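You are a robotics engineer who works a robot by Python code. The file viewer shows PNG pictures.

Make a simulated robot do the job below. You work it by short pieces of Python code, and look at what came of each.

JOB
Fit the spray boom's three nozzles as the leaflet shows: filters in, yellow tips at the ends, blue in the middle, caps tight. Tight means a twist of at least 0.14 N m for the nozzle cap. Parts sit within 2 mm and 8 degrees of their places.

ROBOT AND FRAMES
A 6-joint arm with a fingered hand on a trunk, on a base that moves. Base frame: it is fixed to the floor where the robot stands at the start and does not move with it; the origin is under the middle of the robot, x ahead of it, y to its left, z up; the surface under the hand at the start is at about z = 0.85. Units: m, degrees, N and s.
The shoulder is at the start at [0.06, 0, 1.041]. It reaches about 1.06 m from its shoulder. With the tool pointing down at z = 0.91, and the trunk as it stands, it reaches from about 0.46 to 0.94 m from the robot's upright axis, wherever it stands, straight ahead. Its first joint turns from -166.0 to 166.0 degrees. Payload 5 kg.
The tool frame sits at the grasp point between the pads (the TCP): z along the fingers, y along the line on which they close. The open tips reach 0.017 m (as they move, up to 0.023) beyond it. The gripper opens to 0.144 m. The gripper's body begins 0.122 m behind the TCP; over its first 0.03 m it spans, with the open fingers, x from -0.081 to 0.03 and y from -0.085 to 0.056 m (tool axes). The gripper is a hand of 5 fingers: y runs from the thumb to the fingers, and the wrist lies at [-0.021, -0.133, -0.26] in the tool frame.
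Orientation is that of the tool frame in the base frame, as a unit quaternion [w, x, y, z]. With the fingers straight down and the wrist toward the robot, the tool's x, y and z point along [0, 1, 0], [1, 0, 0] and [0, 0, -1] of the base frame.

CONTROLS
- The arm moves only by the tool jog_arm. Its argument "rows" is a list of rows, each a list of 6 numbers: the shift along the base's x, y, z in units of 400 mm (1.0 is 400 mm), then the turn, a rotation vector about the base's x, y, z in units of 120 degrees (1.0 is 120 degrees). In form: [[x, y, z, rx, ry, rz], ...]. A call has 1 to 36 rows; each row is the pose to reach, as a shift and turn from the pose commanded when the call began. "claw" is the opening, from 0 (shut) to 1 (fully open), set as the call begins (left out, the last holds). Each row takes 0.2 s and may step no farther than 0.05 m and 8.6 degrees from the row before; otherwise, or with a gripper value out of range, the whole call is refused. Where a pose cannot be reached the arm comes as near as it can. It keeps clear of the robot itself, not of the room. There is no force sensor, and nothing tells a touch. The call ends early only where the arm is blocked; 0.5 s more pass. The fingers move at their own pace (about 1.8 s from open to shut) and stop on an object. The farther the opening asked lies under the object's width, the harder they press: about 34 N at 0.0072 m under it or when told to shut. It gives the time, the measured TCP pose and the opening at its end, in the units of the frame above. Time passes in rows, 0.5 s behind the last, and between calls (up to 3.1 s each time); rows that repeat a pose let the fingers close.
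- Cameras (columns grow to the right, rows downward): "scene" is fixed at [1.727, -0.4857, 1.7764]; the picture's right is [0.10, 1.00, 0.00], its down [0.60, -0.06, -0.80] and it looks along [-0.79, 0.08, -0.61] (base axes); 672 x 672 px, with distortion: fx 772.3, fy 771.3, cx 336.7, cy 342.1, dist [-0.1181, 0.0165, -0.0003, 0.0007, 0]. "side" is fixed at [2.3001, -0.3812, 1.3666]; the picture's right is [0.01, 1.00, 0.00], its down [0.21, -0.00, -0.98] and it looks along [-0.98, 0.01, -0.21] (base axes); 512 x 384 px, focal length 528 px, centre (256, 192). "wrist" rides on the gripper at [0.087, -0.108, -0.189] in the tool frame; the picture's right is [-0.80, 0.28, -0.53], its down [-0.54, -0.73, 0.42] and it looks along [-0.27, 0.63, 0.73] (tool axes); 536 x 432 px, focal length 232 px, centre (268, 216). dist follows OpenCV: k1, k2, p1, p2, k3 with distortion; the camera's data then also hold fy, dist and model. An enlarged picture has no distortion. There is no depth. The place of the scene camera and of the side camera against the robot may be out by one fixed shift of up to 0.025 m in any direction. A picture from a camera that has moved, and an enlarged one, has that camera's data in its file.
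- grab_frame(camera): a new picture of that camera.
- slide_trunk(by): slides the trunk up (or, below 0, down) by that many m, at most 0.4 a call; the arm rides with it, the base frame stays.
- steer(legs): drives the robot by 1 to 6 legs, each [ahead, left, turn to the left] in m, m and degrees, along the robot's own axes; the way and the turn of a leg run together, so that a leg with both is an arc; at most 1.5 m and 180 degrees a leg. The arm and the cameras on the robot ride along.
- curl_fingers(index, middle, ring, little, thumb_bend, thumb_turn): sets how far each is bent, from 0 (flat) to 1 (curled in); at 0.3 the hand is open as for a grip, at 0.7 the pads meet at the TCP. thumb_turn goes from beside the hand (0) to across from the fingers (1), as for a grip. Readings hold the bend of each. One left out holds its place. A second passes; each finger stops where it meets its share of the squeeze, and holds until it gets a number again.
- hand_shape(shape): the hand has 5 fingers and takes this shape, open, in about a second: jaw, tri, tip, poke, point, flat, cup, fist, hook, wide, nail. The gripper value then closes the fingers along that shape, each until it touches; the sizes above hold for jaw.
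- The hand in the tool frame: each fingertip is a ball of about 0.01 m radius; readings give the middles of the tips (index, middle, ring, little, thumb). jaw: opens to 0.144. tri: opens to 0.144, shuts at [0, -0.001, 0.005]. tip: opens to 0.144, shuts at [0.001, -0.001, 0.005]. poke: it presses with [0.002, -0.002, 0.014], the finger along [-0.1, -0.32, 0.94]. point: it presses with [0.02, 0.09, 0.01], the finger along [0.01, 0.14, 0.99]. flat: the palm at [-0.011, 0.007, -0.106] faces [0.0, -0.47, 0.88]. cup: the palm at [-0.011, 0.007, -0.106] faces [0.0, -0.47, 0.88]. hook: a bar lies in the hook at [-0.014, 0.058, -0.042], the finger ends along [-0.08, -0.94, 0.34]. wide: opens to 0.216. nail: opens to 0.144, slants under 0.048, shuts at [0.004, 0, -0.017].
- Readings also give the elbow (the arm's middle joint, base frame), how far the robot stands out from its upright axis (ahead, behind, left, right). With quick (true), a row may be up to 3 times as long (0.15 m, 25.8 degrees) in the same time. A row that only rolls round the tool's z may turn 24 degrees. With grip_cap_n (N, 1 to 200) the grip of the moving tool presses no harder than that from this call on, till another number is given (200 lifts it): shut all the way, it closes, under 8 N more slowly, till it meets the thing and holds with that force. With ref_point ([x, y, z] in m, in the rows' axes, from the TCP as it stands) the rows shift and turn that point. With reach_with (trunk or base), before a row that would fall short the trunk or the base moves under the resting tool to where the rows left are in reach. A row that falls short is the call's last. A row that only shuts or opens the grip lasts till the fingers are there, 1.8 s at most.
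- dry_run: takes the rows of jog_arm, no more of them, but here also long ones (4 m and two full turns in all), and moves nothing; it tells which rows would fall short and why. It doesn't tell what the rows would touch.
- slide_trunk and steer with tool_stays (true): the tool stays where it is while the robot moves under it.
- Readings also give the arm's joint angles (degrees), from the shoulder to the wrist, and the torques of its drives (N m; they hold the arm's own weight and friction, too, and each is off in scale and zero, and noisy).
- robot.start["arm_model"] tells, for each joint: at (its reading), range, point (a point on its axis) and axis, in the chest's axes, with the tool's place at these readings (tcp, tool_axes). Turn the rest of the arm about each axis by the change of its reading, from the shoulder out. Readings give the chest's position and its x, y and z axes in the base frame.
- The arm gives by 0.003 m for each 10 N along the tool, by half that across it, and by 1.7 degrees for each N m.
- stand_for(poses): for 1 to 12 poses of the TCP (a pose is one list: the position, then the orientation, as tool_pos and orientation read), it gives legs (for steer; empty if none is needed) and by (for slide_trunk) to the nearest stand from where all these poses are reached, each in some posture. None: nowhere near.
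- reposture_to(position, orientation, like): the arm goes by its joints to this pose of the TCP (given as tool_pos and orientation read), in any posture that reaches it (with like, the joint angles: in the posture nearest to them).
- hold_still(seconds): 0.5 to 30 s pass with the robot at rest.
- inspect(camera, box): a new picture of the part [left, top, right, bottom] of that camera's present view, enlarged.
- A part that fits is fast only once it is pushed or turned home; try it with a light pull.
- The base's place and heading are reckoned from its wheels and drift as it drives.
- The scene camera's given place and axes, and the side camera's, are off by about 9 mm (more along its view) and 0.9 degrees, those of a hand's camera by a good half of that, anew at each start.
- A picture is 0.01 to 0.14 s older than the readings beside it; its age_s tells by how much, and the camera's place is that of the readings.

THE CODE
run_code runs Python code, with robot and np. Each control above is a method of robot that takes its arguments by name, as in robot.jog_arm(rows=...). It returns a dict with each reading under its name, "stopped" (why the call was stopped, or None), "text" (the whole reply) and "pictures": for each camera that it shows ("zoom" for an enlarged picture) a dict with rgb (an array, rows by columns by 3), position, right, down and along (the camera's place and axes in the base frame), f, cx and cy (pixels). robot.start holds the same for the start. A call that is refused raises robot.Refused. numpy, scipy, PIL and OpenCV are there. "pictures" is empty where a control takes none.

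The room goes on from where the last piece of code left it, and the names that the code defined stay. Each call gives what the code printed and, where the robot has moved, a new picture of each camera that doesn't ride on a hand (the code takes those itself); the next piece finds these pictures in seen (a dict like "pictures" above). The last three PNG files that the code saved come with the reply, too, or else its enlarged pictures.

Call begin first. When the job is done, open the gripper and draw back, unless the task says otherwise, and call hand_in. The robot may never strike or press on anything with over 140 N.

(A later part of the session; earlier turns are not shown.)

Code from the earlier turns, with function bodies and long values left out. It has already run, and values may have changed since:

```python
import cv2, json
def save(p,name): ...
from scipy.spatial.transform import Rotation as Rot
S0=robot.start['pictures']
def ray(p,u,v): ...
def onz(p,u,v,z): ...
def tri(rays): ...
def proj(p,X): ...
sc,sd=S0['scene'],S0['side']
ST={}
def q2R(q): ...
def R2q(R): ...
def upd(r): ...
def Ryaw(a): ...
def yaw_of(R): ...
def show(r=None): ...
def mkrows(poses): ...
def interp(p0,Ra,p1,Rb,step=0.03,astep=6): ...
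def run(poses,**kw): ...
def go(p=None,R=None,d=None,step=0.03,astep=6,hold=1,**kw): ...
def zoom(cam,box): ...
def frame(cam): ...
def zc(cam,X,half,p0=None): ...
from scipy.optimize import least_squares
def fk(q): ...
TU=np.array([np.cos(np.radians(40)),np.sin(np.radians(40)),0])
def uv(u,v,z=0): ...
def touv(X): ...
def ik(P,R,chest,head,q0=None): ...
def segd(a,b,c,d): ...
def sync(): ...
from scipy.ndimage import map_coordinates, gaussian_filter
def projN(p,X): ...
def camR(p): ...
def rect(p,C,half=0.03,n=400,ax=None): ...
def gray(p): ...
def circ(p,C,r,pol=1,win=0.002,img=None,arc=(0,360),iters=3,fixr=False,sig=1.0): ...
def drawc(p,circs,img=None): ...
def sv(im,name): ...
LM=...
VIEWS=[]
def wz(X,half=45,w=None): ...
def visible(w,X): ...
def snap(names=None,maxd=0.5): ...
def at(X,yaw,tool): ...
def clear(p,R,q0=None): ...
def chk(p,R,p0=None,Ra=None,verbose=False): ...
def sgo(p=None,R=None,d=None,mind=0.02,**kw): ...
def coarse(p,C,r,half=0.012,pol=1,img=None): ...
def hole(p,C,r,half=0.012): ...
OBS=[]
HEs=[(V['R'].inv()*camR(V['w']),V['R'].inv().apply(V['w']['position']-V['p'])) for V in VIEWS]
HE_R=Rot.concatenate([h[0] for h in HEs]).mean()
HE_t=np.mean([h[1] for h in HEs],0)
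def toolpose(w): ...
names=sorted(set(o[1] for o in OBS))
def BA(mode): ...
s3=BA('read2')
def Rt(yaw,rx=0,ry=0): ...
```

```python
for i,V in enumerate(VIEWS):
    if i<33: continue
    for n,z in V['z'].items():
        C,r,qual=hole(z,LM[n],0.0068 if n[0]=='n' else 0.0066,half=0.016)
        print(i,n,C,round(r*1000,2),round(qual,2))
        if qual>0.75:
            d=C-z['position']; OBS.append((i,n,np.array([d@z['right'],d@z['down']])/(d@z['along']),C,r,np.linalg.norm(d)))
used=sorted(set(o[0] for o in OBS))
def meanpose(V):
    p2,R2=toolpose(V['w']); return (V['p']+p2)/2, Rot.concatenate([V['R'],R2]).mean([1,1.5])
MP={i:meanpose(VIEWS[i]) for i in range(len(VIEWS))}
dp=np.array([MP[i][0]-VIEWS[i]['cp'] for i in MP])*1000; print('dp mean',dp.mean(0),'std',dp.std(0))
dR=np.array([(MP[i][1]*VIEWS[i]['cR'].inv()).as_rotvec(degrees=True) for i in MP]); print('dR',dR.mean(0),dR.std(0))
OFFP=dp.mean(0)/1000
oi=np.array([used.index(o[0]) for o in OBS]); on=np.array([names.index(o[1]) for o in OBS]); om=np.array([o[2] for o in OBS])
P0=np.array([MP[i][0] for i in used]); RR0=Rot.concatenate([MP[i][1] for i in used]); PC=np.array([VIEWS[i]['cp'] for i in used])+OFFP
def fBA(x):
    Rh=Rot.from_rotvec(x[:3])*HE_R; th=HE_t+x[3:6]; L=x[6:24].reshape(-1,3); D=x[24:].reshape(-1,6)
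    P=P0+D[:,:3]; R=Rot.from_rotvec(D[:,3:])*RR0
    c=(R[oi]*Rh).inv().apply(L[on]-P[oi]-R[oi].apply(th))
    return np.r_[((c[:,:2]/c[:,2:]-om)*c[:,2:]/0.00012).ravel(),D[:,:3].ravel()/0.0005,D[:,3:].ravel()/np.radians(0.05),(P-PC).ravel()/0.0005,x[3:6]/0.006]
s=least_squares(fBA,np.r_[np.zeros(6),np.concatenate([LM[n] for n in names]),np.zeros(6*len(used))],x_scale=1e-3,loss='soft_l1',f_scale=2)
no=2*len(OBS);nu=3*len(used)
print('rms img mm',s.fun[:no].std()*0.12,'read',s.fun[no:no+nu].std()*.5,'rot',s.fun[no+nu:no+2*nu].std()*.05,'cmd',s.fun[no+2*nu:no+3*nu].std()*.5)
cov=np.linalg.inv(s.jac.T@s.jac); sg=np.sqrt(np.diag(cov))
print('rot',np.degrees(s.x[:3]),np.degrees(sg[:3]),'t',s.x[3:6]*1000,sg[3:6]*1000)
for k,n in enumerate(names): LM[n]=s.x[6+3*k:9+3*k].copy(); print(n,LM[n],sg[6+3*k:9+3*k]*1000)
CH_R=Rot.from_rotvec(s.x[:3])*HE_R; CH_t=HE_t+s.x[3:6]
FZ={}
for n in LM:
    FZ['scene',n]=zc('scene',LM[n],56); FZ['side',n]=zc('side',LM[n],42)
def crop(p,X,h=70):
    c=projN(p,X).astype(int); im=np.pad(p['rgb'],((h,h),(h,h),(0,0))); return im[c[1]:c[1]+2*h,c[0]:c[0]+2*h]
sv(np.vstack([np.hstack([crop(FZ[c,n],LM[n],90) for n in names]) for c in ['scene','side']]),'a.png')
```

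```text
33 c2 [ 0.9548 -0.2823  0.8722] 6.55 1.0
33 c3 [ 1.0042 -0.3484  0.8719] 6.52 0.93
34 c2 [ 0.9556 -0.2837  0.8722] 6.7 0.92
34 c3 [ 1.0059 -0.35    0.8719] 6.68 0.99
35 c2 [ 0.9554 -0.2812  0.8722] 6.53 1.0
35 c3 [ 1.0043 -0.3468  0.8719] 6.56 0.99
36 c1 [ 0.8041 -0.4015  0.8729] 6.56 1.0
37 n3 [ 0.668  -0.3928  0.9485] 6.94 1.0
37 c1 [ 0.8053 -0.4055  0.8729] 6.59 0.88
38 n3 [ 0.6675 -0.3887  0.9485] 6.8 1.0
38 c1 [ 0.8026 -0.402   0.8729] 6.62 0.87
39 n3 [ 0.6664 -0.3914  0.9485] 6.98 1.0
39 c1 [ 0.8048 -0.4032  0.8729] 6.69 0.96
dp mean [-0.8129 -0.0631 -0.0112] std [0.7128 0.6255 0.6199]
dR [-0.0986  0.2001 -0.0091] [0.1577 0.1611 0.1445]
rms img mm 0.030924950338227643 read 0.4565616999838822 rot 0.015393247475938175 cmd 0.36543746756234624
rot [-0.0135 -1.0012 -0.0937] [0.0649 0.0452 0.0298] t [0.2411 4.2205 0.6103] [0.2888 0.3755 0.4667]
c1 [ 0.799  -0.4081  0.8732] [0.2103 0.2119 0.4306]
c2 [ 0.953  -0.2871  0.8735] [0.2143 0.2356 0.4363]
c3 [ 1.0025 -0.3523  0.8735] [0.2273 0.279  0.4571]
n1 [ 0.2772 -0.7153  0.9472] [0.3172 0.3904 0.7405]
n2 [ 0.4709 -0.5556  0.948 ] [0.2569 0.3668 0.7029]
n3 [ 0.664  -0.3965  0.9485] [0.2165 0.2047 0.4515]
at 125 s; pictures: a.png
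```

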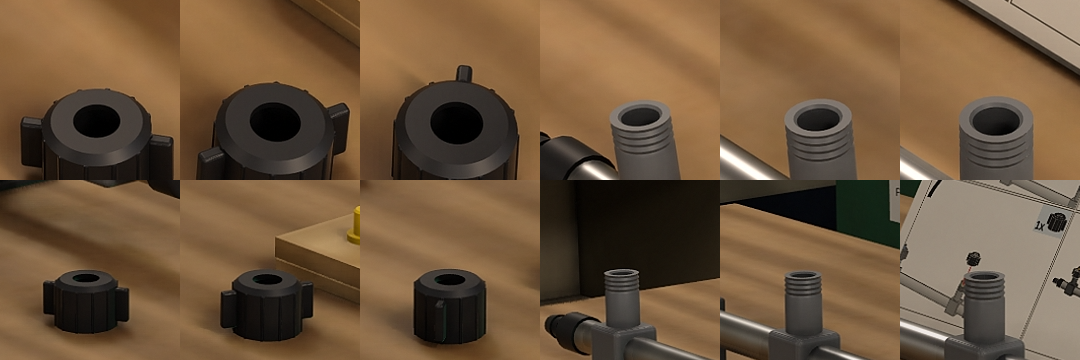

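```python
FC={'scene':(np.array(sc['position']),camR(sc)),'side':(np.array(sd['position']),camR(sd))}
def setcam(p,pos,R):
    q=dict(p); M=R.as_matrix(); q['position']=np.array(pos); q['right'],q['down'],q['along']=M[:,0],M[:,1],M[:,2]; return q
def nrm(p,C):
    d=C-p['position']; return np.array([d@p['right'],d@p['down']])/(d@p['along'])
def pnp(cam,obs):
    p0,Rc=(np.array(S0[cam]['position']),camR(S0[cam]))
    def f(x):
        R=Rot.from_rotvec(x[:3])*Rc; res=[]
        for X,m in obs:
            c=R.inv().apply(X-p0-x[3:]); res+=list((c[:2]/c[2]-m)*c[2]*1000)
        return np.r_[res,x[3:]/0.02*0.3]
    s=least_squares(f,np.zeros(6),x_scale=1e-3); print(cam,s.fun[:-3].reshape(-1,2).round(2).tolist(),np.degrees(s.x[:3]),s.x[3:])
    FC[cam]=(p0+s.x[3:],Rot.from_rotvec(s.x[:3])*Rc)
FOBS={'scene':[],'side':[]}
for n in names:
    z=FZ['scene',n]; C,r,q=hole(z,LM[n]+[0.018,0,0],0.0068 if n[0]=='n' else 0.0066,half=0.018); print(n,C-LM[n],r,q)
    FOBS['scene'].append((LM[n],nrm(z,C)))
pnp('scene',FOBS['scene'])
def big(p,X,h=40,k=4):
    c=projN(p,X); x0,y0=int(c[0])-h,int(c[1])-h
    M=np.array([[k,0,-x0*k+ (k-1)/2],[0,k,-y0*k+(k-1)/2]],float)
    q=dict(p); q['rgb']=cv2.warpAffine(p['rgb'],M,(2*h*k,2*h*k),flags=cv2.INTER_CUBIC); q['f']=p['f']*k; q['cx']=(p['cx']-x0)*k; q['cy']=(p['cy']-y0)*k
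    return q
BG=[big(FZ['side',n],LM[n]+[0,0,-0.005],40,4) for n in names]
sv(np.vstack([np.hstack([b['rgb'] for b in BG[:3]]),np.hstack([b['rgb'] for b in BG[3:]])]),'a.png')
```

```text
c1 [0.0124 0.0007 0.    ] 0.006478657946728148 0.9777777777777777
c2 [ 0.0107 -0.0006  0.    ] 0.006511098790534182 0.9555555555555556
c3 [0.0103 0.0002 0.    ] 0.0065127861711490485 1.0
n1 [0.0198 0.0052 0.    ] 0.006624878117643594 0.5555555555555556
n2 [0.0175 0.0025 0.    ] 0.006733237559470208 0.8555555555555555
n3 [0.0148 0.0004 0.    ] 0.006768834788568471 0.8333333333333334
scene [[0.16, 0.0], [-0.03, -0.01], [-0.23, 0.01], [-0.2, 0.09], [0.15, -0.09], [0.16, -0.01]] [-0.2315 -0.1013  0.0763] [-0.0036  0.0032  0.0121]
at 125 s; pictures: a.png
```

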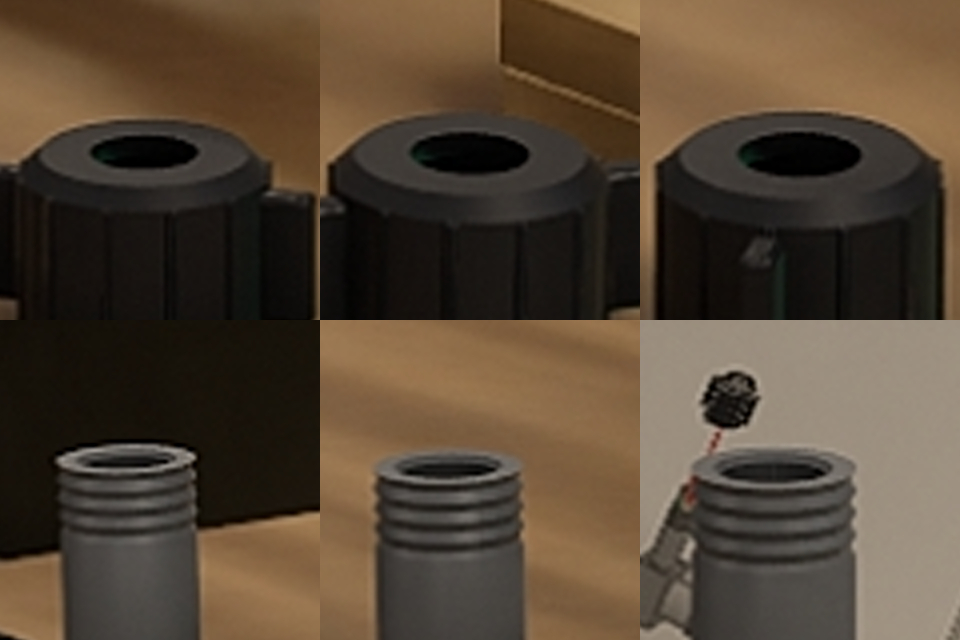

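```python
picks=[(145,152),(150,153),(161,154),(126,139),(129,147),(134,148)]
FOBS['side']=[(LM[n]+[0,0,0.0012*(n[0]=='n')],np.array([(u+.5-b['cx'])/b['f'],(v+.5-b['cy'])/b['f']])) for n,b,(u,v) in zip(names,BG,picks)]
pnp('side',FOBS['side'])
def fused(V):
    p,R=meanpose(V); return 0.5*p+0.5*(V['cp']+OFFP),R
def wcal(z,pose):
    p,R=pose; return setcam(z,p+R.apply(CH_t),R*CH_R)
def now():
    w=frame('wrist'); V={'cp':ST['cp'].copy(),'cR':ST['cR'],'p':ST['p'].copy(),'R':ST['R'],'w':w}
    V['pose']=fused(V); V['wc']=wcal(w,V['pose']); return V
def cz(cam,X,half=None,V=None):
    if cam=='wrist':
        V=V or now(); return wcal(wz(X,half or 45,V['wc']),V['pose'])
    base=setcam(S0[cam],*FC[cam]); return setcam(zc(cam,X,half or (56 if cam=='scene' else 42),base),*FC[cam])
def tile(p,X,mm=30,n=400):
    d=(np.array(X)-p['position'])@p['along']; h=mm/1000*p['f']/d; c=projN(p,X); k=n/(2*h)
    x0,y0=c[0]-h,c[1]-h
    M=np.array([[k,0,-x0*k+(k-1)/2],[0,k,-y0*k+(k-1)/2]],float)
    q=dict(p); q['rgb']=cv2.warpAffine(p['rgb'],M,(n,n),flags=cv2.INTER_CUBIC); q['f']=p['f']*k; q['cx']=(p['cx']-x0)*k; q['cy']=(p['cy']-y0)*k
    return q
MOD={'f':[[(0.009,0),(0.009,-0.008)],[(0.006,-0.008),(0.006,-0.034)]],
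     't':[[(0.0045,0),(0.0055,-0.001),(0.0055,-0.011)],[(0.009,-0.011),(0.009,-0.014)]],
     'c':[[(0.0125,0),(0.015,-0.003),(0.015,-0.023)]],
     'n':[[(0.0108,0),(0.0108,-0.03)]]}
def ring(X,ax,r,z,n=48):
    ax=np.array(ax,float);ax/=np.linalg.norm(ax); e1=np.cross([0,1,0],ax);e1/=np.linalg.norm(e1);e2=np.cross(ax,e1)
    th=np.linspace(0,2*np.pi,n,endpoint=False)[:,None]
    return np.array(X)+z*ax+r*(np.cos(th)*e1+np.sin(th)*e2)
def overlay(p,items,im=None):
    im=p['rgb'].copy() if im is None else im
    for m,X,ax in items:
        for piece in (MOD[m] if isinstance(m,str) else m):
            for r,z in piece:
                for q in projN(p,ring(X,ax,r,z,36)): cv2.circle(im,(int(q[0]),int(q[1])),1,(255,0,255),-1)
    return im
# colour centroid triangulation for first guesses
def cmask(p,col):
    r,g,b=[p['rgb'][...,i].astype(float)+1 for i in range(3)]
    if col=='g': return (g-r)/(g+r+10)
    if col=='b': return (b-r)/(b+r+10)
    if col=='y': return (np.minimum(g,r)-b)/(np.minimum(g,r)+b+10)-0.5
UP=np.array([0,0,1.])
for n in ['f1','f2','f3','b','y2','y1']: LM[n]=LM[n]+[-0.003,-0.004,0]
rows=[]
for n,m in [('f1','f'),('b','t'),('c1','c')]:
    ps=[cz('scene',LM[n]),cz('side',LM[n])]
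    i=[i for i,V in enumerate(VIEWS) if n in V['z']][-1]; ps.append(wcal(VIEWS[i]['z'][n],fused(VIEWS[i])))
    rows.append(np.hstack([overlay(tile(p,LM[n]-[0,0,0.01],30,360),[(m,LM[n],UP)]) for p in ps]))
sv(np.vstack(rows),'a.png')
```

```text
side [[0.12, 0.06], [-0.13, 0.03], [-0.09, -0.02], [-0.15, 0.13], [0.11, -0.19], [0.13, -0.01]] [ 0.1806 -0.2689 -0.607 ] [ 0.0102 -0.0154  0.0154]
at 125 s; pictures: a.png
```

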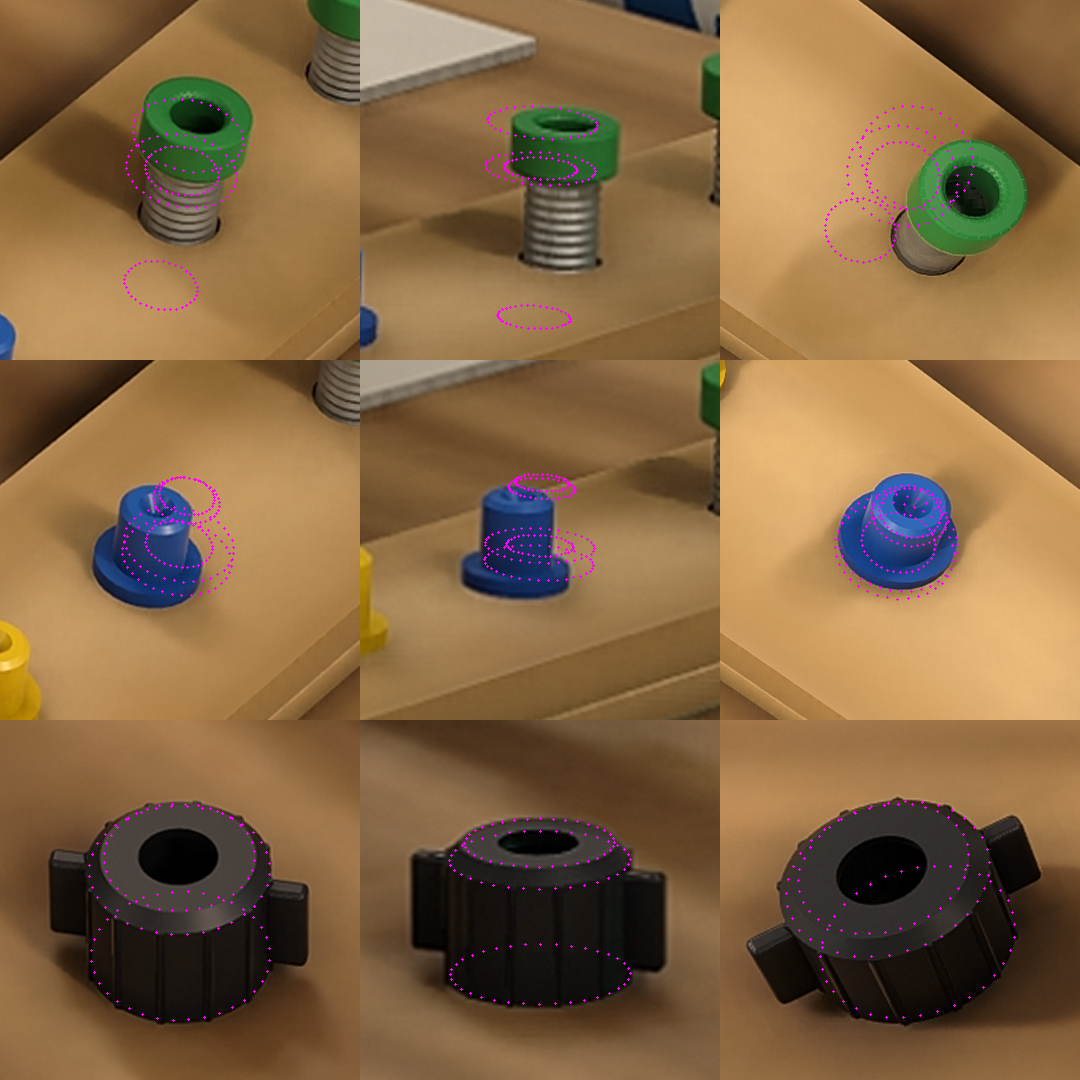

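```python
def contour(p,X,col,mm=14):
    m=gaussian_filter(cmask(p,col),0.7)
    thr={'g':0.08,'b':0.0,'y':0.08}[col]
    B=(m>thr).astype(np.uint8)
    if col=='g': B&=(p['rgb'][...,1]>25)
    if col=='b': B&=(p['rgb'][...,2]>28)&(m>0.08) if False else (p['rgb'][...,2]>22)
    if col=='y': B&=(p['rgb'][...,0]>60)&(p['rgb'][...,1].astype(float)>0.62*p['rgb'][...,0])
    B=cv2.morphologyEx(B,cv2.MORPH_OPEN,np.ones((3,3),np.uint8))
    cs,_=cv2.findContours(B,cv2.RETR_EXTERNAL,cv2.CHAIN_APPROX_NONE)
    c0=projN(p,X); k=p['f']/((X-p['position'])@p['along'])/1000
    cs=[c[:,0].astype(float)+0.5 for c in cs if cv2.contourArea(c)>6*k*k and np.linalg.norm(c[:,0].mean(0)-c0)<mm*k]
    if not cs: return np.zeros((0,2)),k
    out=[]
    for c in cs:
        t=np.roll(c,-3,0)-np.roll(c,3,0); t/=np.linalg.norm(t,axis=1,keepdims=True)+1e-9
        nn=np.stack([-t[:,1],t[:,0]],1); c=c+0.5*nn
        # drop points that border on black fingers
        o=c+nn*4; g=map_coordinates(gray(p),[o[:,1]-.5,o[:,0]-.5],order=1,mode='nearest')
        out.append(c)
    c=np.vstack(out)
    return c[::max(1,len(c)//100)],k
def sdist(hull,pts):
    a=hull;b=np.roll(hull,-1,0);t=b-a;t/=np.linalg.norm(t,axis=1,keepdims=True)+1e-12
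    nn=np.stack([t[:,1],-t[:,0]],1)
    if np.mean(np.sum((a-a.mean(0))*nn,1))<0: nn=-nn
    return (pts@nn.T-np.sum(a*nn,1)).max(1)
def sil(p,pieces,X,ax,pts):
    ds=[]
    for piece in pieces:
        q=np.vstack([projN(p,ring(X,ax,r,z)) for r,z in piece])
        h=cv2.convexHull(q.astype(np.float32),returnPoints=False)[:,0]
        ds.append(sdist(q[h],pts))
    return np.min(ds,0)
def fitsil(ps,pieces,X,col,free=False,ax0=UP,wts=None,mid=0.005,axsig=10):
    X=np.array(X,float); cs=[contour(p,X-mid*np.array(ax0),col) for p in ps]
    def f(x):
        ax=np.array(ax0)+[x[3]*50*free,x[4]*50*free,0]
        return np.concatenate([sil(p,pieces,x[:3],ax,c)/k for p,(c,k) in zip(ps,cs) if len(c)]+[x[3:]*50*57/axsig])
    x=np.r_[X,0,0]
    for loss,fs in [('soft_l1',0.5),('cauchy',0.2)]:
        s=least_squares(f,x,x_scale=1e-3,loss=loss,f_scale=fs,diff_step=None); x=s.x
    ax=np.array(ax0)+[x[3]*50*free,x[4]*50*free,0]; ax/=np.linalg.norm(ax)
    info=[(len(c),round(float(np.median(sil(p,pieces,x[:3],ax,c)/k)),2),round(float(np.mean(np.abs(sil(p,pieces,x[:3],ax,c)/k)<0.35)),2)) if len(c) else None for p,(c,k) in zip(ps,cs)]
    return x[:3],ax,info,cs
COL={'f1':'g','f2':'g','f3':'g','b':'b','y1':'y','y2':'y'}
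MOD['t']=[[(0.005,0),(0.006,-0.001),(0.006,-0.012)],[(0.009,-0.012),(0.009,-0.015)]]
rows=[]
for n,col in COL.items():
    ps=[cz('scene',LM[n]),cz('side',LM[n])]+[wcal(V['z'][n],fused(V)) for V in VIEWS if n in V['z']][-5:]
    pcs=MOD['f'][:1] if col=='g' else MOD['t']
    X,ax,info,cs=fitsil(ps,pcs,LM[n],col); X,ax,info,cs=fitsil(ps,pcs,X,col)
    print(n,X,info); LM[n]=X
    if n in('f1','b','y1'): rows.append(np.hstack([overlay(tile(p,X-[0,0,0.008],20,360),[(pcs,X,UP)]) for p in [ps[0],ps[1],ps[-1]]]))
sv(np.vstack(rows),'a.png')
```

```text
f1 [ 0.7619 -0.0857  0.8914] [(182, -0.14, 0.72), (101, 0.05, 0.33), (112, -0.06, 0.62), (106, -0.13, 0.87), (133, -0.19, 0.8), (113, -0.11, 0.58), (137, -0.19, 0.56)]
f2 [ 0.7299 -0.0472  0.8909] [(178, -0.17, 0.81), (100, 0.28, 0.05), (103, -0.14, 0.72), (123, -0.13, 0.87), (100, -0.14, 0.86), (130, -0.1, 0.51)]
f3 [ 0.698  -0.0086  0.8907] [(174, -0.15, 0.7), (100, 0.56, 0.03), (116, -0.17, 0.86)]
b [ 0.8001 -0.132   0.8825] [(196, -0.06, 0.95), (119, -0.07, 0.19), (131, -0.08, 0.86), (130, -0.07, 0.95), (115, -0.1, 0.94), (113, -0.02, 0.38), (143, -0.05, 0.62)]
y1 [ 0.8862 -0.236   0.8824] [(107, -0.37, 0.44), (134, -0.75, 0.25), (101, -0.36, 0.49), (113, -0.33, 0.51), (122, -0.61, 0.3), (104, -0.56, 0.38), (106, -0.21, 0.83)]
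y2 [ 0.8288 -0.1667  0.8824] [(197, -0.29, 0.57), (122, -0.66, 0.36), (117, -0.26, 0.64), (125, -0.23, 0.87), (107, -0.25, 0.64), (101, -0.5, 0.42), (104, -0.22, 0.76)]
at 125 s; pictures: a.png
```

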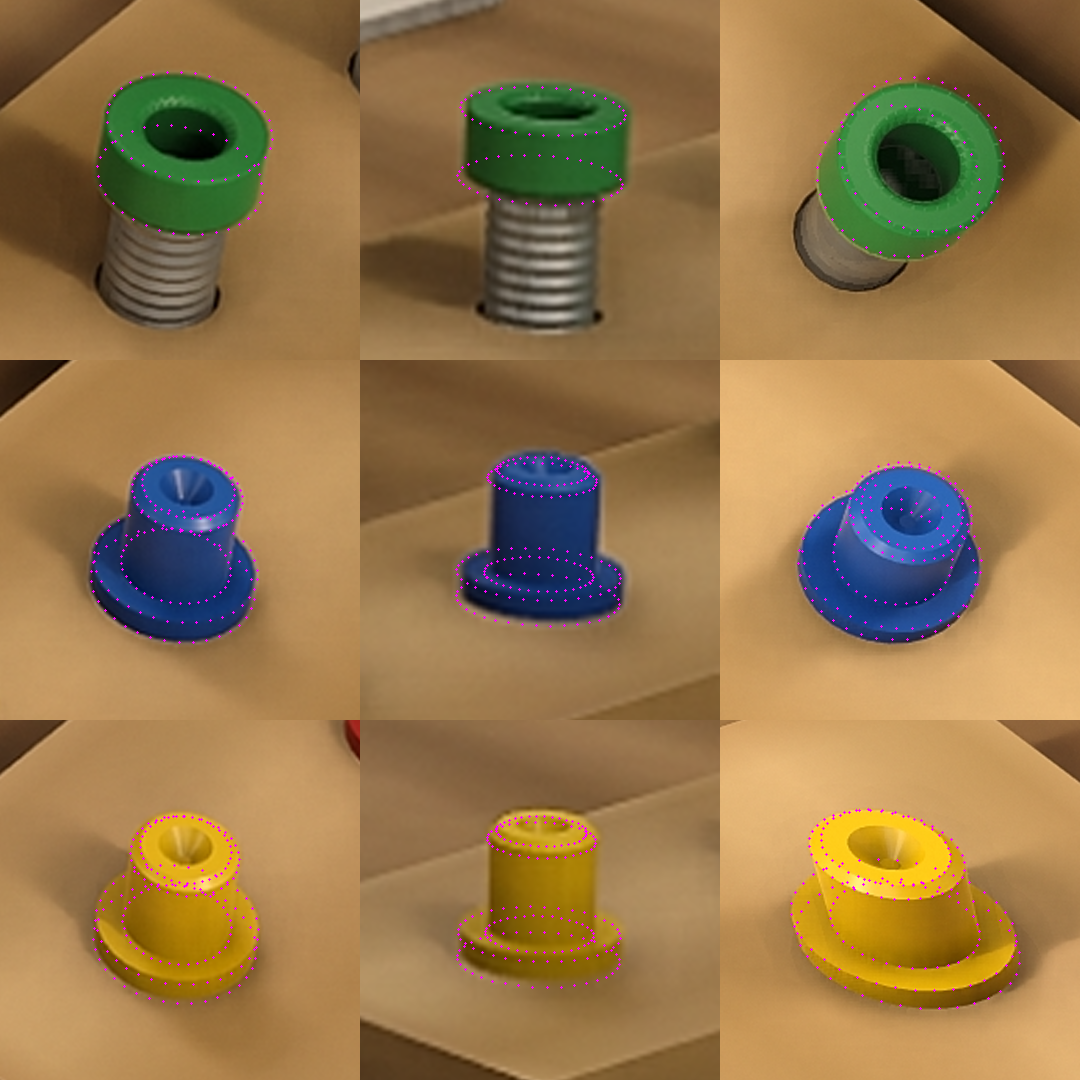

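```python
MOD['f'][0]=[(0.0085,0),(0.009,-0.0005),(0.009,-0.0075),(0.0085,-0.008)]
MOD['t']=[[(0.005,0),(0.0059,-0.001),(0.0059,-0.012)],[(0.0089,-0.012),(0.0089,-0.015)]]
def fit2d(p,pieces,X,col):
    c,k=contour(p,X-[0,0,0.005],col)
    if len(c)<30: return None,0
    def f(x): return sil(p,pieces,X+x[0]*p['right']+x[1]*p['down'],UP,c)/k-x[2]*1000
    s=least_squares(f,np.zeros(3),x_scale=1e-3,loss='cauchy',f_scale=0.3)
    return nrm(p,X+s.x[0]*p['right']+s.x[1]*p['down']),float(np.mean(np.abs(s.fun)<0.3))
O2=[(o[0],o[1],o[2]) for o in OBS]; F2={c:[(n,m,0.0012*(c=='side' and n[0]=='n')) for n,(X,m) in zip(names,FOBS[c])] for c in FC}
for n,col in COL.items():
    pcs=MOD['f'][:1] if col=='g' else MOD['t']
    for c in FC:
        m,q=fit2d(cz(c,LM[n]),pcs,LM[n],col); 
        if q>0.7: F2[c].append((n,m,0))
    for i,V in enumerate(VIEWS):
        if n in V['z']:
            m,q=fit2d(wcal(V['z'][n],fused(V)),pcs,LM[n],col)
            if q>0.75: O2.append((i,n,m))
alln=names+list(COL); used=sorted(set(o[0] for o in O2))
oi=np.array([used.index(o[0]) for o in O2]); on=np.array([alln.index(o[1]) for o in O2]); om=np.array([o[2] for o in O2])
P0=np.array([MP[i][0] for i in used]); RR0=Rot.concatenate([MP[i][1] for i in used]); PC=np.array([VIEWS[i]['cp'] for i in used])+OFFP
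NL=3*len(alln)
def fBA(x):
    Rh=Rot.from_rotvec(x[:3])*HE_R; th=HE_t+x[3:6]; L=x[18:18+NL].reshape(-1,3); D=x[18+NL:].reshape(-1,6)
    P=P0+D[:,:3]; R=Rot.from_rotvec(D[:,3:])*RR0
    c=(R[oi]*Rh).inv().apply(L[on]-P[oi]-R[oi].apply(th))
    out=[((c[:,:2]/c[:,2:]-om)*c[:,2:]/0.0001).ravel()]
    for k,cam in enumerate(['scene','side']):
        y=x[6+6*k:12+6*k]; Rc=Rot.from_rotvec(y[:3])*camR(S0[cam])
        c=Rc.inv().apply(np.array([L[alln.index(n)]+[0,0,dz] for n,m,dz in F2[cam]])-S0[cam]['position']-y[3:])
        out.append(((c[:,:2]/c[:,2:]-np.array([m for n,m,dz in F2[cam]]))*c[:,2:]/0.00012).ravel()); out.append(y[3:]/0.025)
    return np.concatenate(out+[D[:,:3].ravel()/0.0005,D[:,3:].ravel()/np.radians(0.05),(P-PC).ravel()/0.0005,x[3:6]/0.006])
s=least_squares(fBA,np.r_[np.zeros(18),np.concatenate([LM[n] for n in alln]),np.zeros(6*len(used))],x_scale=1e-3,loss='soft_l1',f_scale=2)
no=2*len(O2); print(len(O2),[len(F2[c]) for c in F2],s.fun[:no].std()*0.1, s.fun[no:no+2*len(F2['scene'])].std()*.12, s.fun[no+2*len(F2['scene'])+3:][:2*len(F2['side'])].std()*.12)
cov=np.linalg.inv(s.jac.T@s.jac); sg=np.sqrt(np.diag(cov))
print('rot',np.degrees(s.x[:3]),'t',s.x[3:6]*1000,sg[3:6]*1000)
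CH_R=Rot.from_rotvec(s.x[:3])*HE_R; CH_t=HE_t+s.x[3:6]
for k,cam in enumerate(['scene','side']):
    y=s.x[6+6*k:12+6*k]; FC[cam]=(S0[cam]['position']+y[3:],Rot.from_rotvec(y[:3])*camR(S0[cam])); print(cam,np.degrees(y[:3]),y[3:])
for k,n in enumerate(alln): LM[n]=s.x[18+3*k:21+3*k].copy(); print(n,LM[n],touv(LM[n]))
LM0={k:v.copy() for k,v in LM.items()}
```

```text
91 [12, 9] 0.025002972710601104 0.05415630186043914 0.046304963641586906
rot [-0.0349 -1.027  -0.0996] t [0.3835 4.2378 0.6027] [0.2228 0.2918 0.446 ]
scene [-0.1535 -0.0487  0.0222] [-0.0022  0.001   0.0118]
side [ 0.0989 -0.2178 -0.5879] [ 0.0084 -0.0143  0.0133]
c1 [ 0.799  -0.4083  0.8732] [0.3497 0.8263 0.8732]
c2 [ 0.9531 -0.2872  0.8734] [0.5455 0.8327 0.8734]
c3 [ 1.0027 -0.3524  0.8735] [0.5416 0.9144 0.8735]
n1 [ 0.2776 -0.7149  0.948 ] [-0.2469  0.7261  0.948 ]
n2 [ 0.4709 -0.5557  0.9482] [0.0035 0.7284 0.9482]
n3 [ 0.664  -0.3967  0.9485] [0.2537 0.7307 0.9485]
f1 [ 0.762  -0.0858  0.8917] [0.5286 0.5555 0.8917]
f2 [ 0.7301 -0.0472  0.8914] [0.529  0.5055 0.8914]
f3 [ 0.6982 -0.0086  0.8913] [0.5293 0.4554 0.8913]
b [ 0.8003 -0.132   0.8827] [0.5282 0.6155 0.8827]
y1 [ 0.886  -0.2361  0.8827] [0.527  0.7504 0.8827]
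y2 [ 0.8288 -0.1667  0.8826] [0.5277 0.6605 0.8826]
at 125 s; pictures: 295_zoom.png, 296_zoom.png, 297_zoom.png
```

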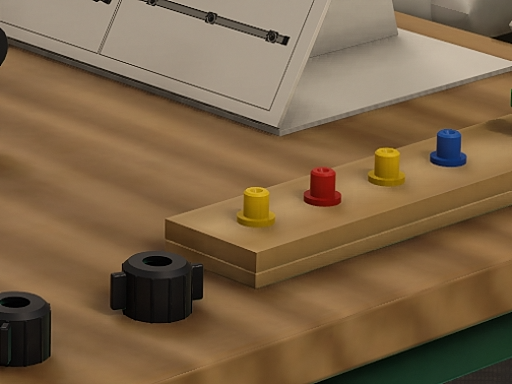

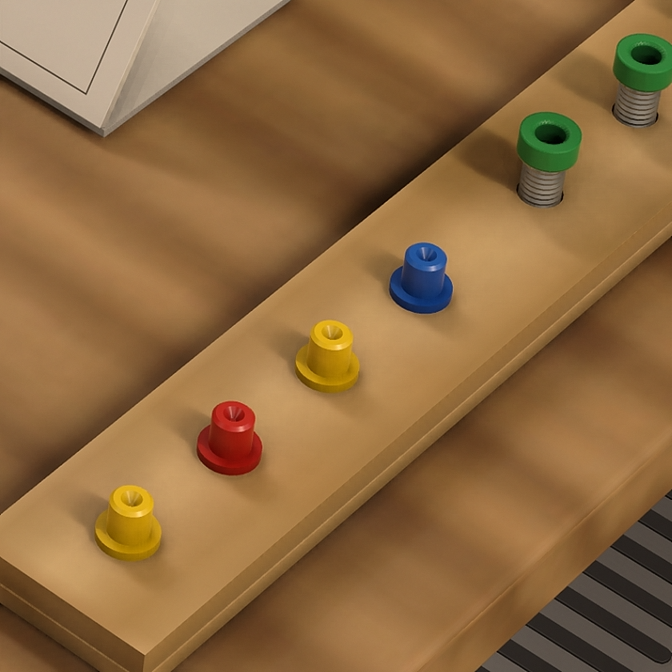

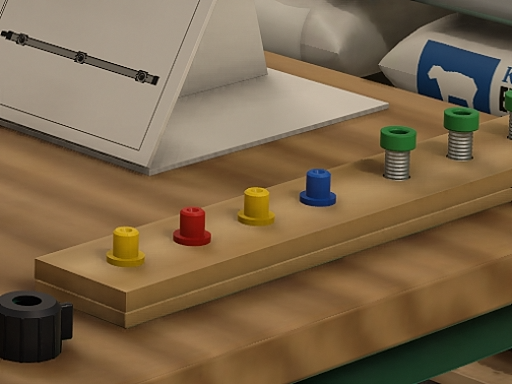

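```python
scc=setcam(sc,*FC['scene']); sdc=setcam(sd,*FC['side'])
LTL=tri([ray(scc,333,174),ray(sdc,258,145)])[0];LTR=tri([ray(scc,502,250),ray(sdc,340,158)])[0];LBR=onz(scc,437,403,0.851);LBL=onz(scc,283,309,0.851)
print([touv(x) for x in (LTL,LTR,LBL,LBR)])
a=np.linspace(0,1,36)[:,None,None];b=np.linspace(0,1,26)[None,:,None]
LEAF=((LBL*(1-a)+LBR*a)*(1-b)+(LTL*(1-a)+LTR*a)*b).reshape(-1,3)
def balls(p,V,im=None,idx=(0,4),rad=(0.0095,0.0115)):
    im=p['rgb'].copy() if im is None else im; P,R=V['pose']
    for i,rr in zip(idx,rad):
        X=P+R.apply(ST['r']['fingertips'][i]); ax=X-p['position']
        for q in projN(p,ring(X,ax,rr,0,30)): cv2.circle(im,(int(q[0]),int(q[1])),1,(0,255,255),-1)
    return im
def look(X=None,mm=30,items=[],name='a.png',n=400,fing=True,ret=False):
    V=now(); X=V['pose'][0] if X is None else X
    ps=[cz('scene',X),cz('side',X),cz('wrist',X,V=V)]; ims=[]
    for p in ps:
        t=tile(p,X,mm,n); im=overlay(t,items)
        if fing: im=balls(t,V,im)
        ims.append(im)
    im=np.hstack(ims)
    if name: sv(im,name)
    return (V,ps,im) if ret else (V,ps)
ims=[]
go(R=Ryaw(-90),hold=2)
for wd in [0.028,0.018,0.012]:
    r=go(claw=wd/0.144+0.005,hold=5); print(wd,r['grip_width'],r['fingertips'][0],r['fingertips'][4],r['bend'])
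    ims.append(look(mm=40,name=None,ret=True)[2])
sv(np.vstack(ims),'a.png')
```

```text
[array([-0.0056,  0.4553,  1.1148]), array([0.4141, 0.4691, 1.1156]), array([-0.0122,  0.6016,  0.851 ]), array([0.4084, 0.6084, 0.851 ])]
0.028 0.0277 [-0.0004, 0.0231, 0.005] [-0.0002, -0.0266, 0.0041] [0.62, 0.93, 0.95, 0.96, 0.62, 1.0]
0.018 0.0182 [0.001, 0.0173, 0.0046] [0.0, -0.0211, 0.0042] [0.65, 0.93, 0.95, 0.96, 0.65, 1.0]
0.012 0.0123 [0.0006, 0.0163, 0.0054] [-0.0009, -0.0174, 0.0041] [0.66, 0.93, 0.95, 0.96, 0.67, 1.0]
at 131 s; pictures: scene, side, a.png
```

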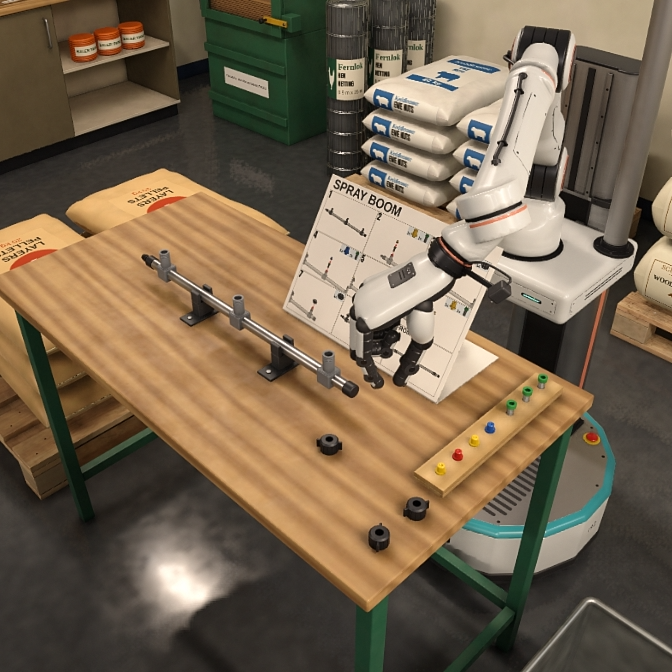

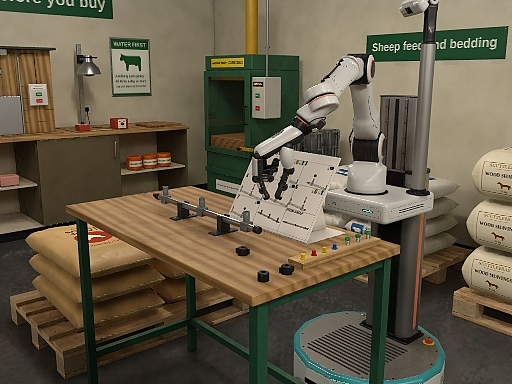

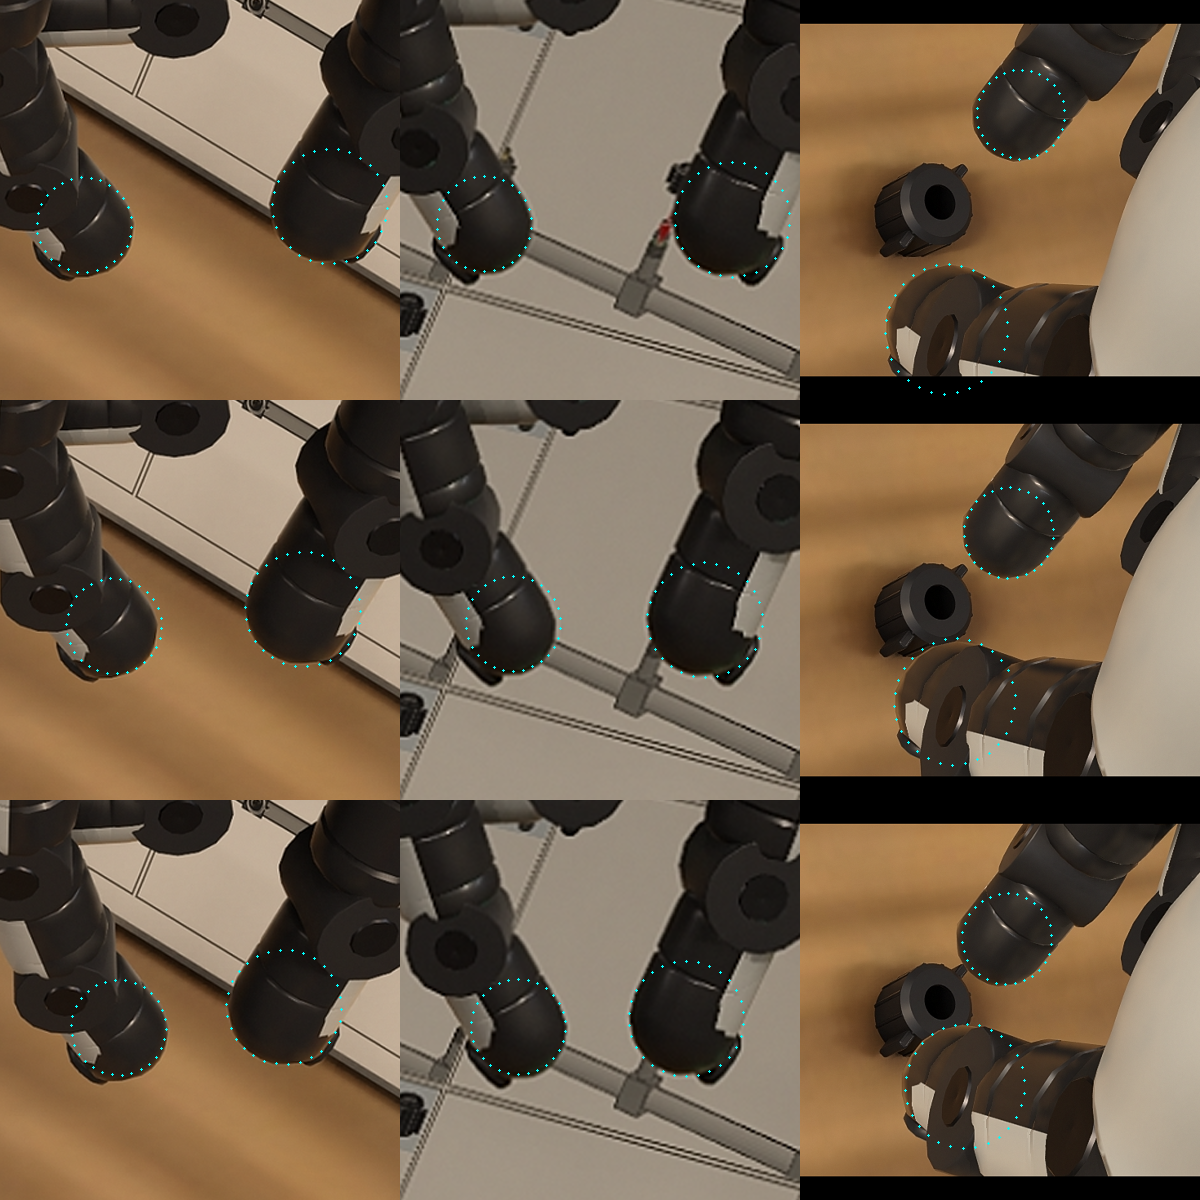

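```python
PINCH=np.array([0,-0.0003,0.0045])
RDOFF=Rot.from_rotvec(-dR.mean(0),degrees=True)
def Rw(yaw): return RDOFF*Ryaw(yaw)
def locate(V,obs,sp=0.0004):
    P,R=V['pose']
    def f(x):
        Rr=Rot.from_rotvec(x[3:])*R; out=[x[:3]/sp,x[3:]/np.radians(0.06)]
        for X,m in obs:
            c=(Rr*CH_R).inv().apply(X-P-x[:3]-Rr.apply(CH_t)); out.append((c[:2]/c[2]-m)*c[2]/0.0001)
        return np.concatenate(out)
    s=least_squares(f,np.zeros(6),x_scale=1e-3)
    V['pose']=(P+s.x[:3],Rot.from_rotvec(s.x[3:])*R); V['wc']=wcal(V['w'],V['pose']); return s.x[:3]*1000
def pcs_of(n): return MOD['f'][:1] if n[0]=='f' else MOD['t']
def obs_of(V,n):
    z=cz('wrist',LM[n],V=V)
    if n[0] in 'nc':
        C,r,q=hole(z,LM[n],0.0068 if n[0]=='n' else 0.0066,half=0.003); return (nrm(z,C),q)
    return fit2d(z,pcs_of(n),LM[n],COL[n])
def where(ns,minq=0.55):
    V=now(); obs=[]
    for n in ns:
        m,q=obs_of(V,n)
        if q>minq: obs.append((LM[n],m))
        print(n,'q %.2f'%q,end='; ')
    print('corr',locate(V,obs))
    return V
def pinchpos(V): return V['pose'][0]+V['pose'][1].apply(PINCH)
def topinch(X,R,**kw): return sgo(np.array(X)-R.apply(PINCH)-OFFP,R,**kw)
R90=Rw(-90)
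go(claw=0.028/0.144+0.005,hold=3)
sgo(uv(0.56,0.76,1.0),R90)
sgo(uv(0.55,0.58,0.95),R90)
topinch(LM['f1']+[0,0,0.018],R90,step=0.015,hold=3)
V=where(['f1','b']); print((pinchpos(V)-LM['f1'])*1000); show()
look(LM['f1'],items=[('f',LM['f1'],UP)]);
```

```text
f1 q 0.77; b q 0.98; corr [ 0.2264 -0.5336  0.2574]
[-0.0623 -0.6802 18.7634]
t 137.5 p [0.7616, -0.0861, 0.9144] yaw -90.0 z [-0.002 -0.002 -1.   ] w 0.0272 stop None J [-46.7, 16.4, 0.0, 118.7, -65.3, 62.9, 102.1]
at 138 s; pictures: scene, side, a.png
```

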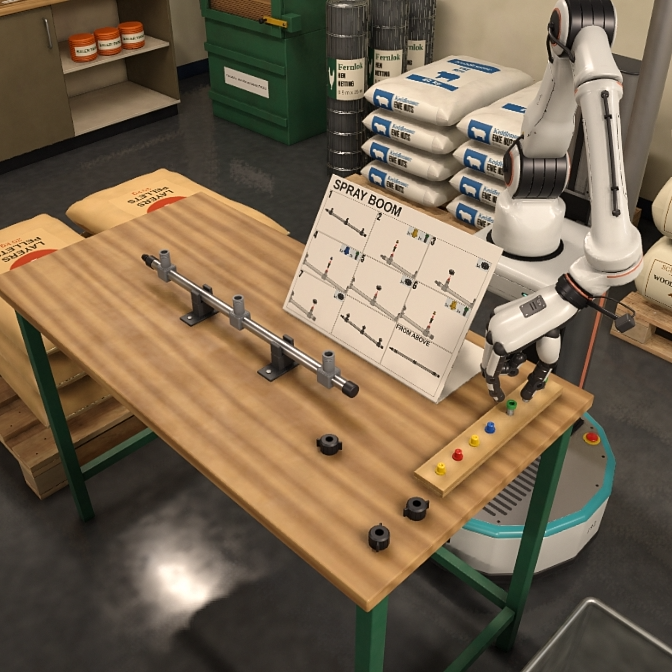

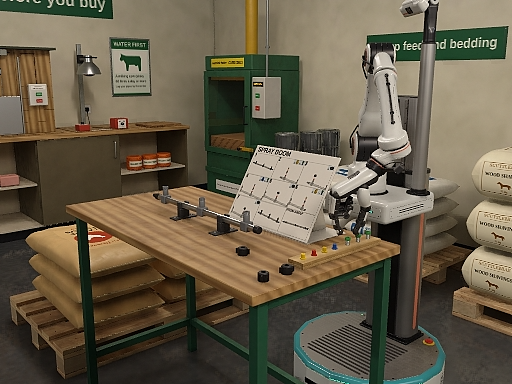

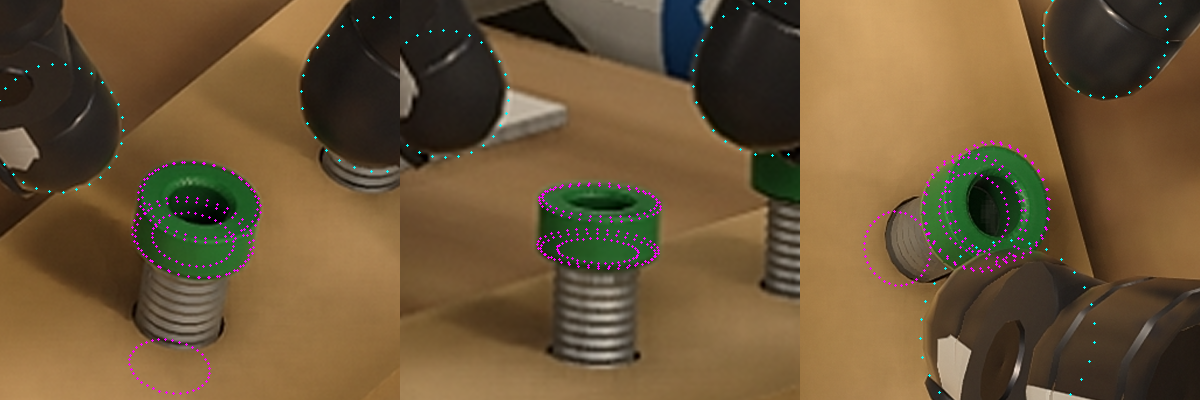

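```python
go(d=[0,0.0003,-0.0185-0.0035],step=0.008,hold=3)
V=where(['f1','b']); print((pinchpos(V)-LM['f1'])*1000); show(); print(ST['r']['fingertips'])
look(LM['f1'],items=[]);
```

```text
f1 q 0.67; b q 0.88; corr [-0.1585 -0.3344  0.0226]
[-0.327  -0.0509 -3.8737]
t 138.8 p [0.7615, -0.0852, 0.892] yaw -90.0 z [-0.002 -0.002 -1.   ] w 0.0272 stop None J [-46.8, 18.9, 0.0, 119.3, -66.3, 60.5, 105.8]
[[0.0006, 0.0236, 0.0063], [-0.0116, -0.0054, -0.0672], [-0.0352, -0.0097, -0.0789], [-0.0513, -0.0119, -0.0883], [0.0005, -0.0253, 0.004]]
at 139 s; pictures: scene, side, a.png
```

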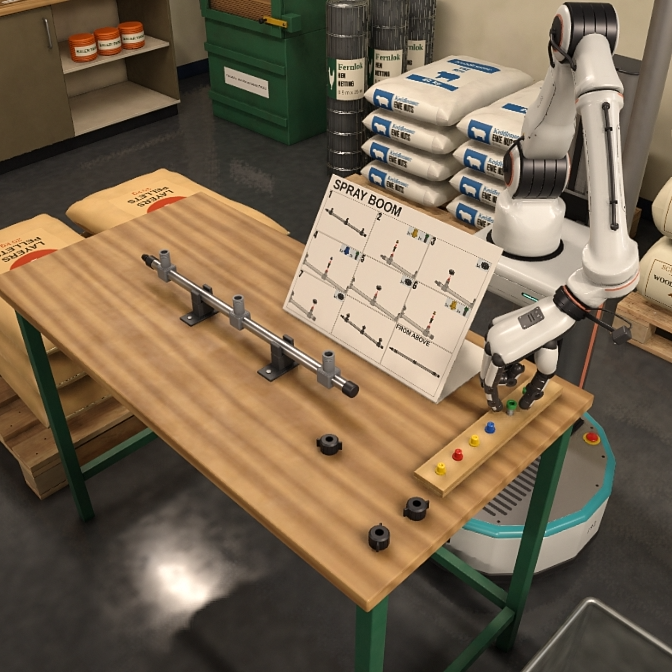

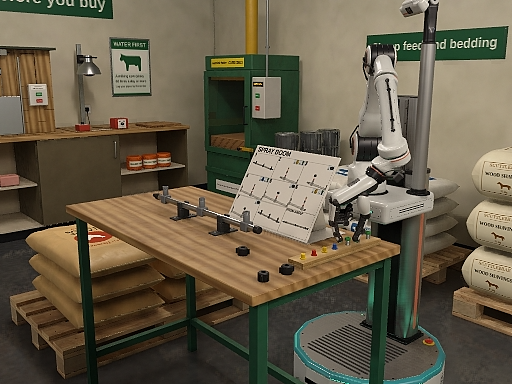

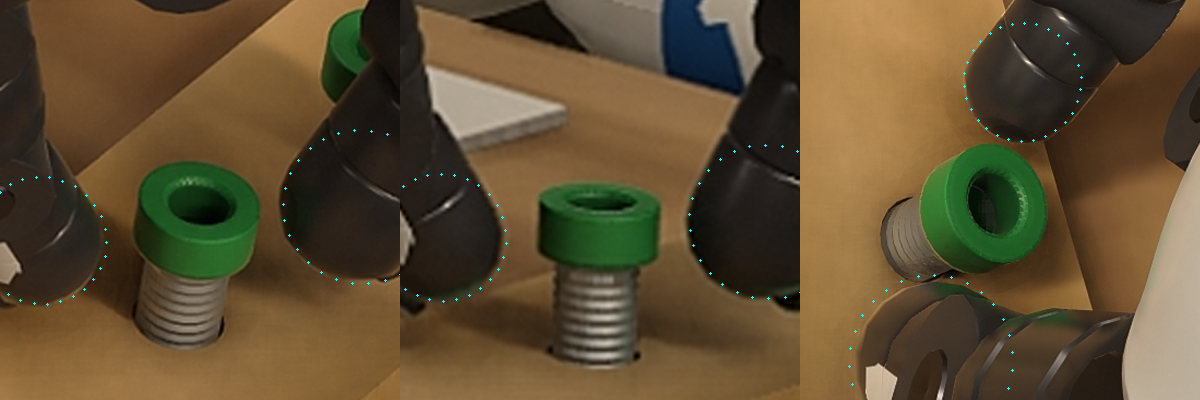

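```python
def partpose(n,X,V=None,name='a.png',mm=30,free=True,ax0=UP,extra=[],ctr=None,axsig=10):
    V=V or now(); ps=[cz('scene',X),cz('side',X),cz('wrist',X,V=V)]
    X1,ax,info,cs=fitsil(ps,pcs_of(n),X,COL[n],free=False,ax0=ax0)
    X1,ax,info,cs=fitsil(ps,pcs_of(n),X1,COL[n],free=free,ax0=ax0,axsig=axsig)
    P,R=V['pose']
    print('top',X1,'tilt deg',np.degrees(ax[:2]).round(1),'in tool mm',(R.inv().apply(X1-P)*1000).round(2),info)
    if name: sv(np.hstack([overlay(tile(p,X1-ax*0.012 if ctr is None else ctr,mm),[(n[0] if n[0]=='f' else 't',X1,ax)]+extra) for p in ps]),name)
    return X1,ax,V,ps
r=go(d=[0.0002,0,0],claw=0,grip_cap_n=6,hold=10); show(); print(r['fingertips'],r['text'])
X,ax,V,ps=partpose('f1',LM['f1']); print((X-LM['f1'])*1000)
```

```text
t 141.8 p [0.7616, -0.0851, 0.892] yaw -90.0 z [-0.002 -0.002 -1.   ] w 0.0142 stop None J [-46.8, 18.9, 0.0, 119.3, -66.3, 60.5, 105.8]
[[0.0012, 0.0158, 0.0046], [-0.0119, -0.0028, -0.0829], [-0.0361, -0.0064, -0.0909], [-0.0521, -0.0075, -0.1006], [0.001, -0.0191, 0.0037]] clock: 141.8
tool_pos: [0.7616, -0.0851, 0.892]
orientation: [0.001, 1.0, 0.0, -0.001]
grip_width: 0.0142
shape: tip
bend: [0.67, 1.0, 1.0, 1.0, 0.66, 1.0]
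fingertips: [[0.0012, 0.0158, 0.0046], [-0.0119, -0.0028, -0.0829], [-0.0361, -0.0064, -0.0909], [-0.0521, -0.0075, -0.1006], [0.001, -0.0191, 0.0037]]
joint angles: [-46.8, 18.9, 0.0, 119.3, -66.3, 60.5, 105.8]
joint torques: [0.98, -23.26, 1.1, -11.73, -1.54, 0.45, -0.07]
elbow: [0.4401, 0.0642, 1.4319]
joints allow a turn about the tool's z of: [140.0, -290.0]
trunk travel left (down, up): [-0.52, 0.07]
robot x, y, heading: [0.2439, 0.1188, -50.5]
stands out: [0.549, 0.319, 0.429, 0.319]
chest position: [0.2492, 0.1218, 1.1111]
chest axes: [[0.6392, -0.7691, -0.0006], [0.7691, 0.6392, -0.0013], [0.0014, 0.0004, 1.0]]
top [ 0.7627 -0.0853  0.8921] tilt deg [3.1 0.8] in tool mm [ 0.75 -0.52  0.2 ] [(185, 0.02, 0.75), (99, -0.17, 0.71), (110, -0.01, 0.68)]
[0.7121 0.5421 0.3973]
at 142 s; pictures: scene, side, a.png
```

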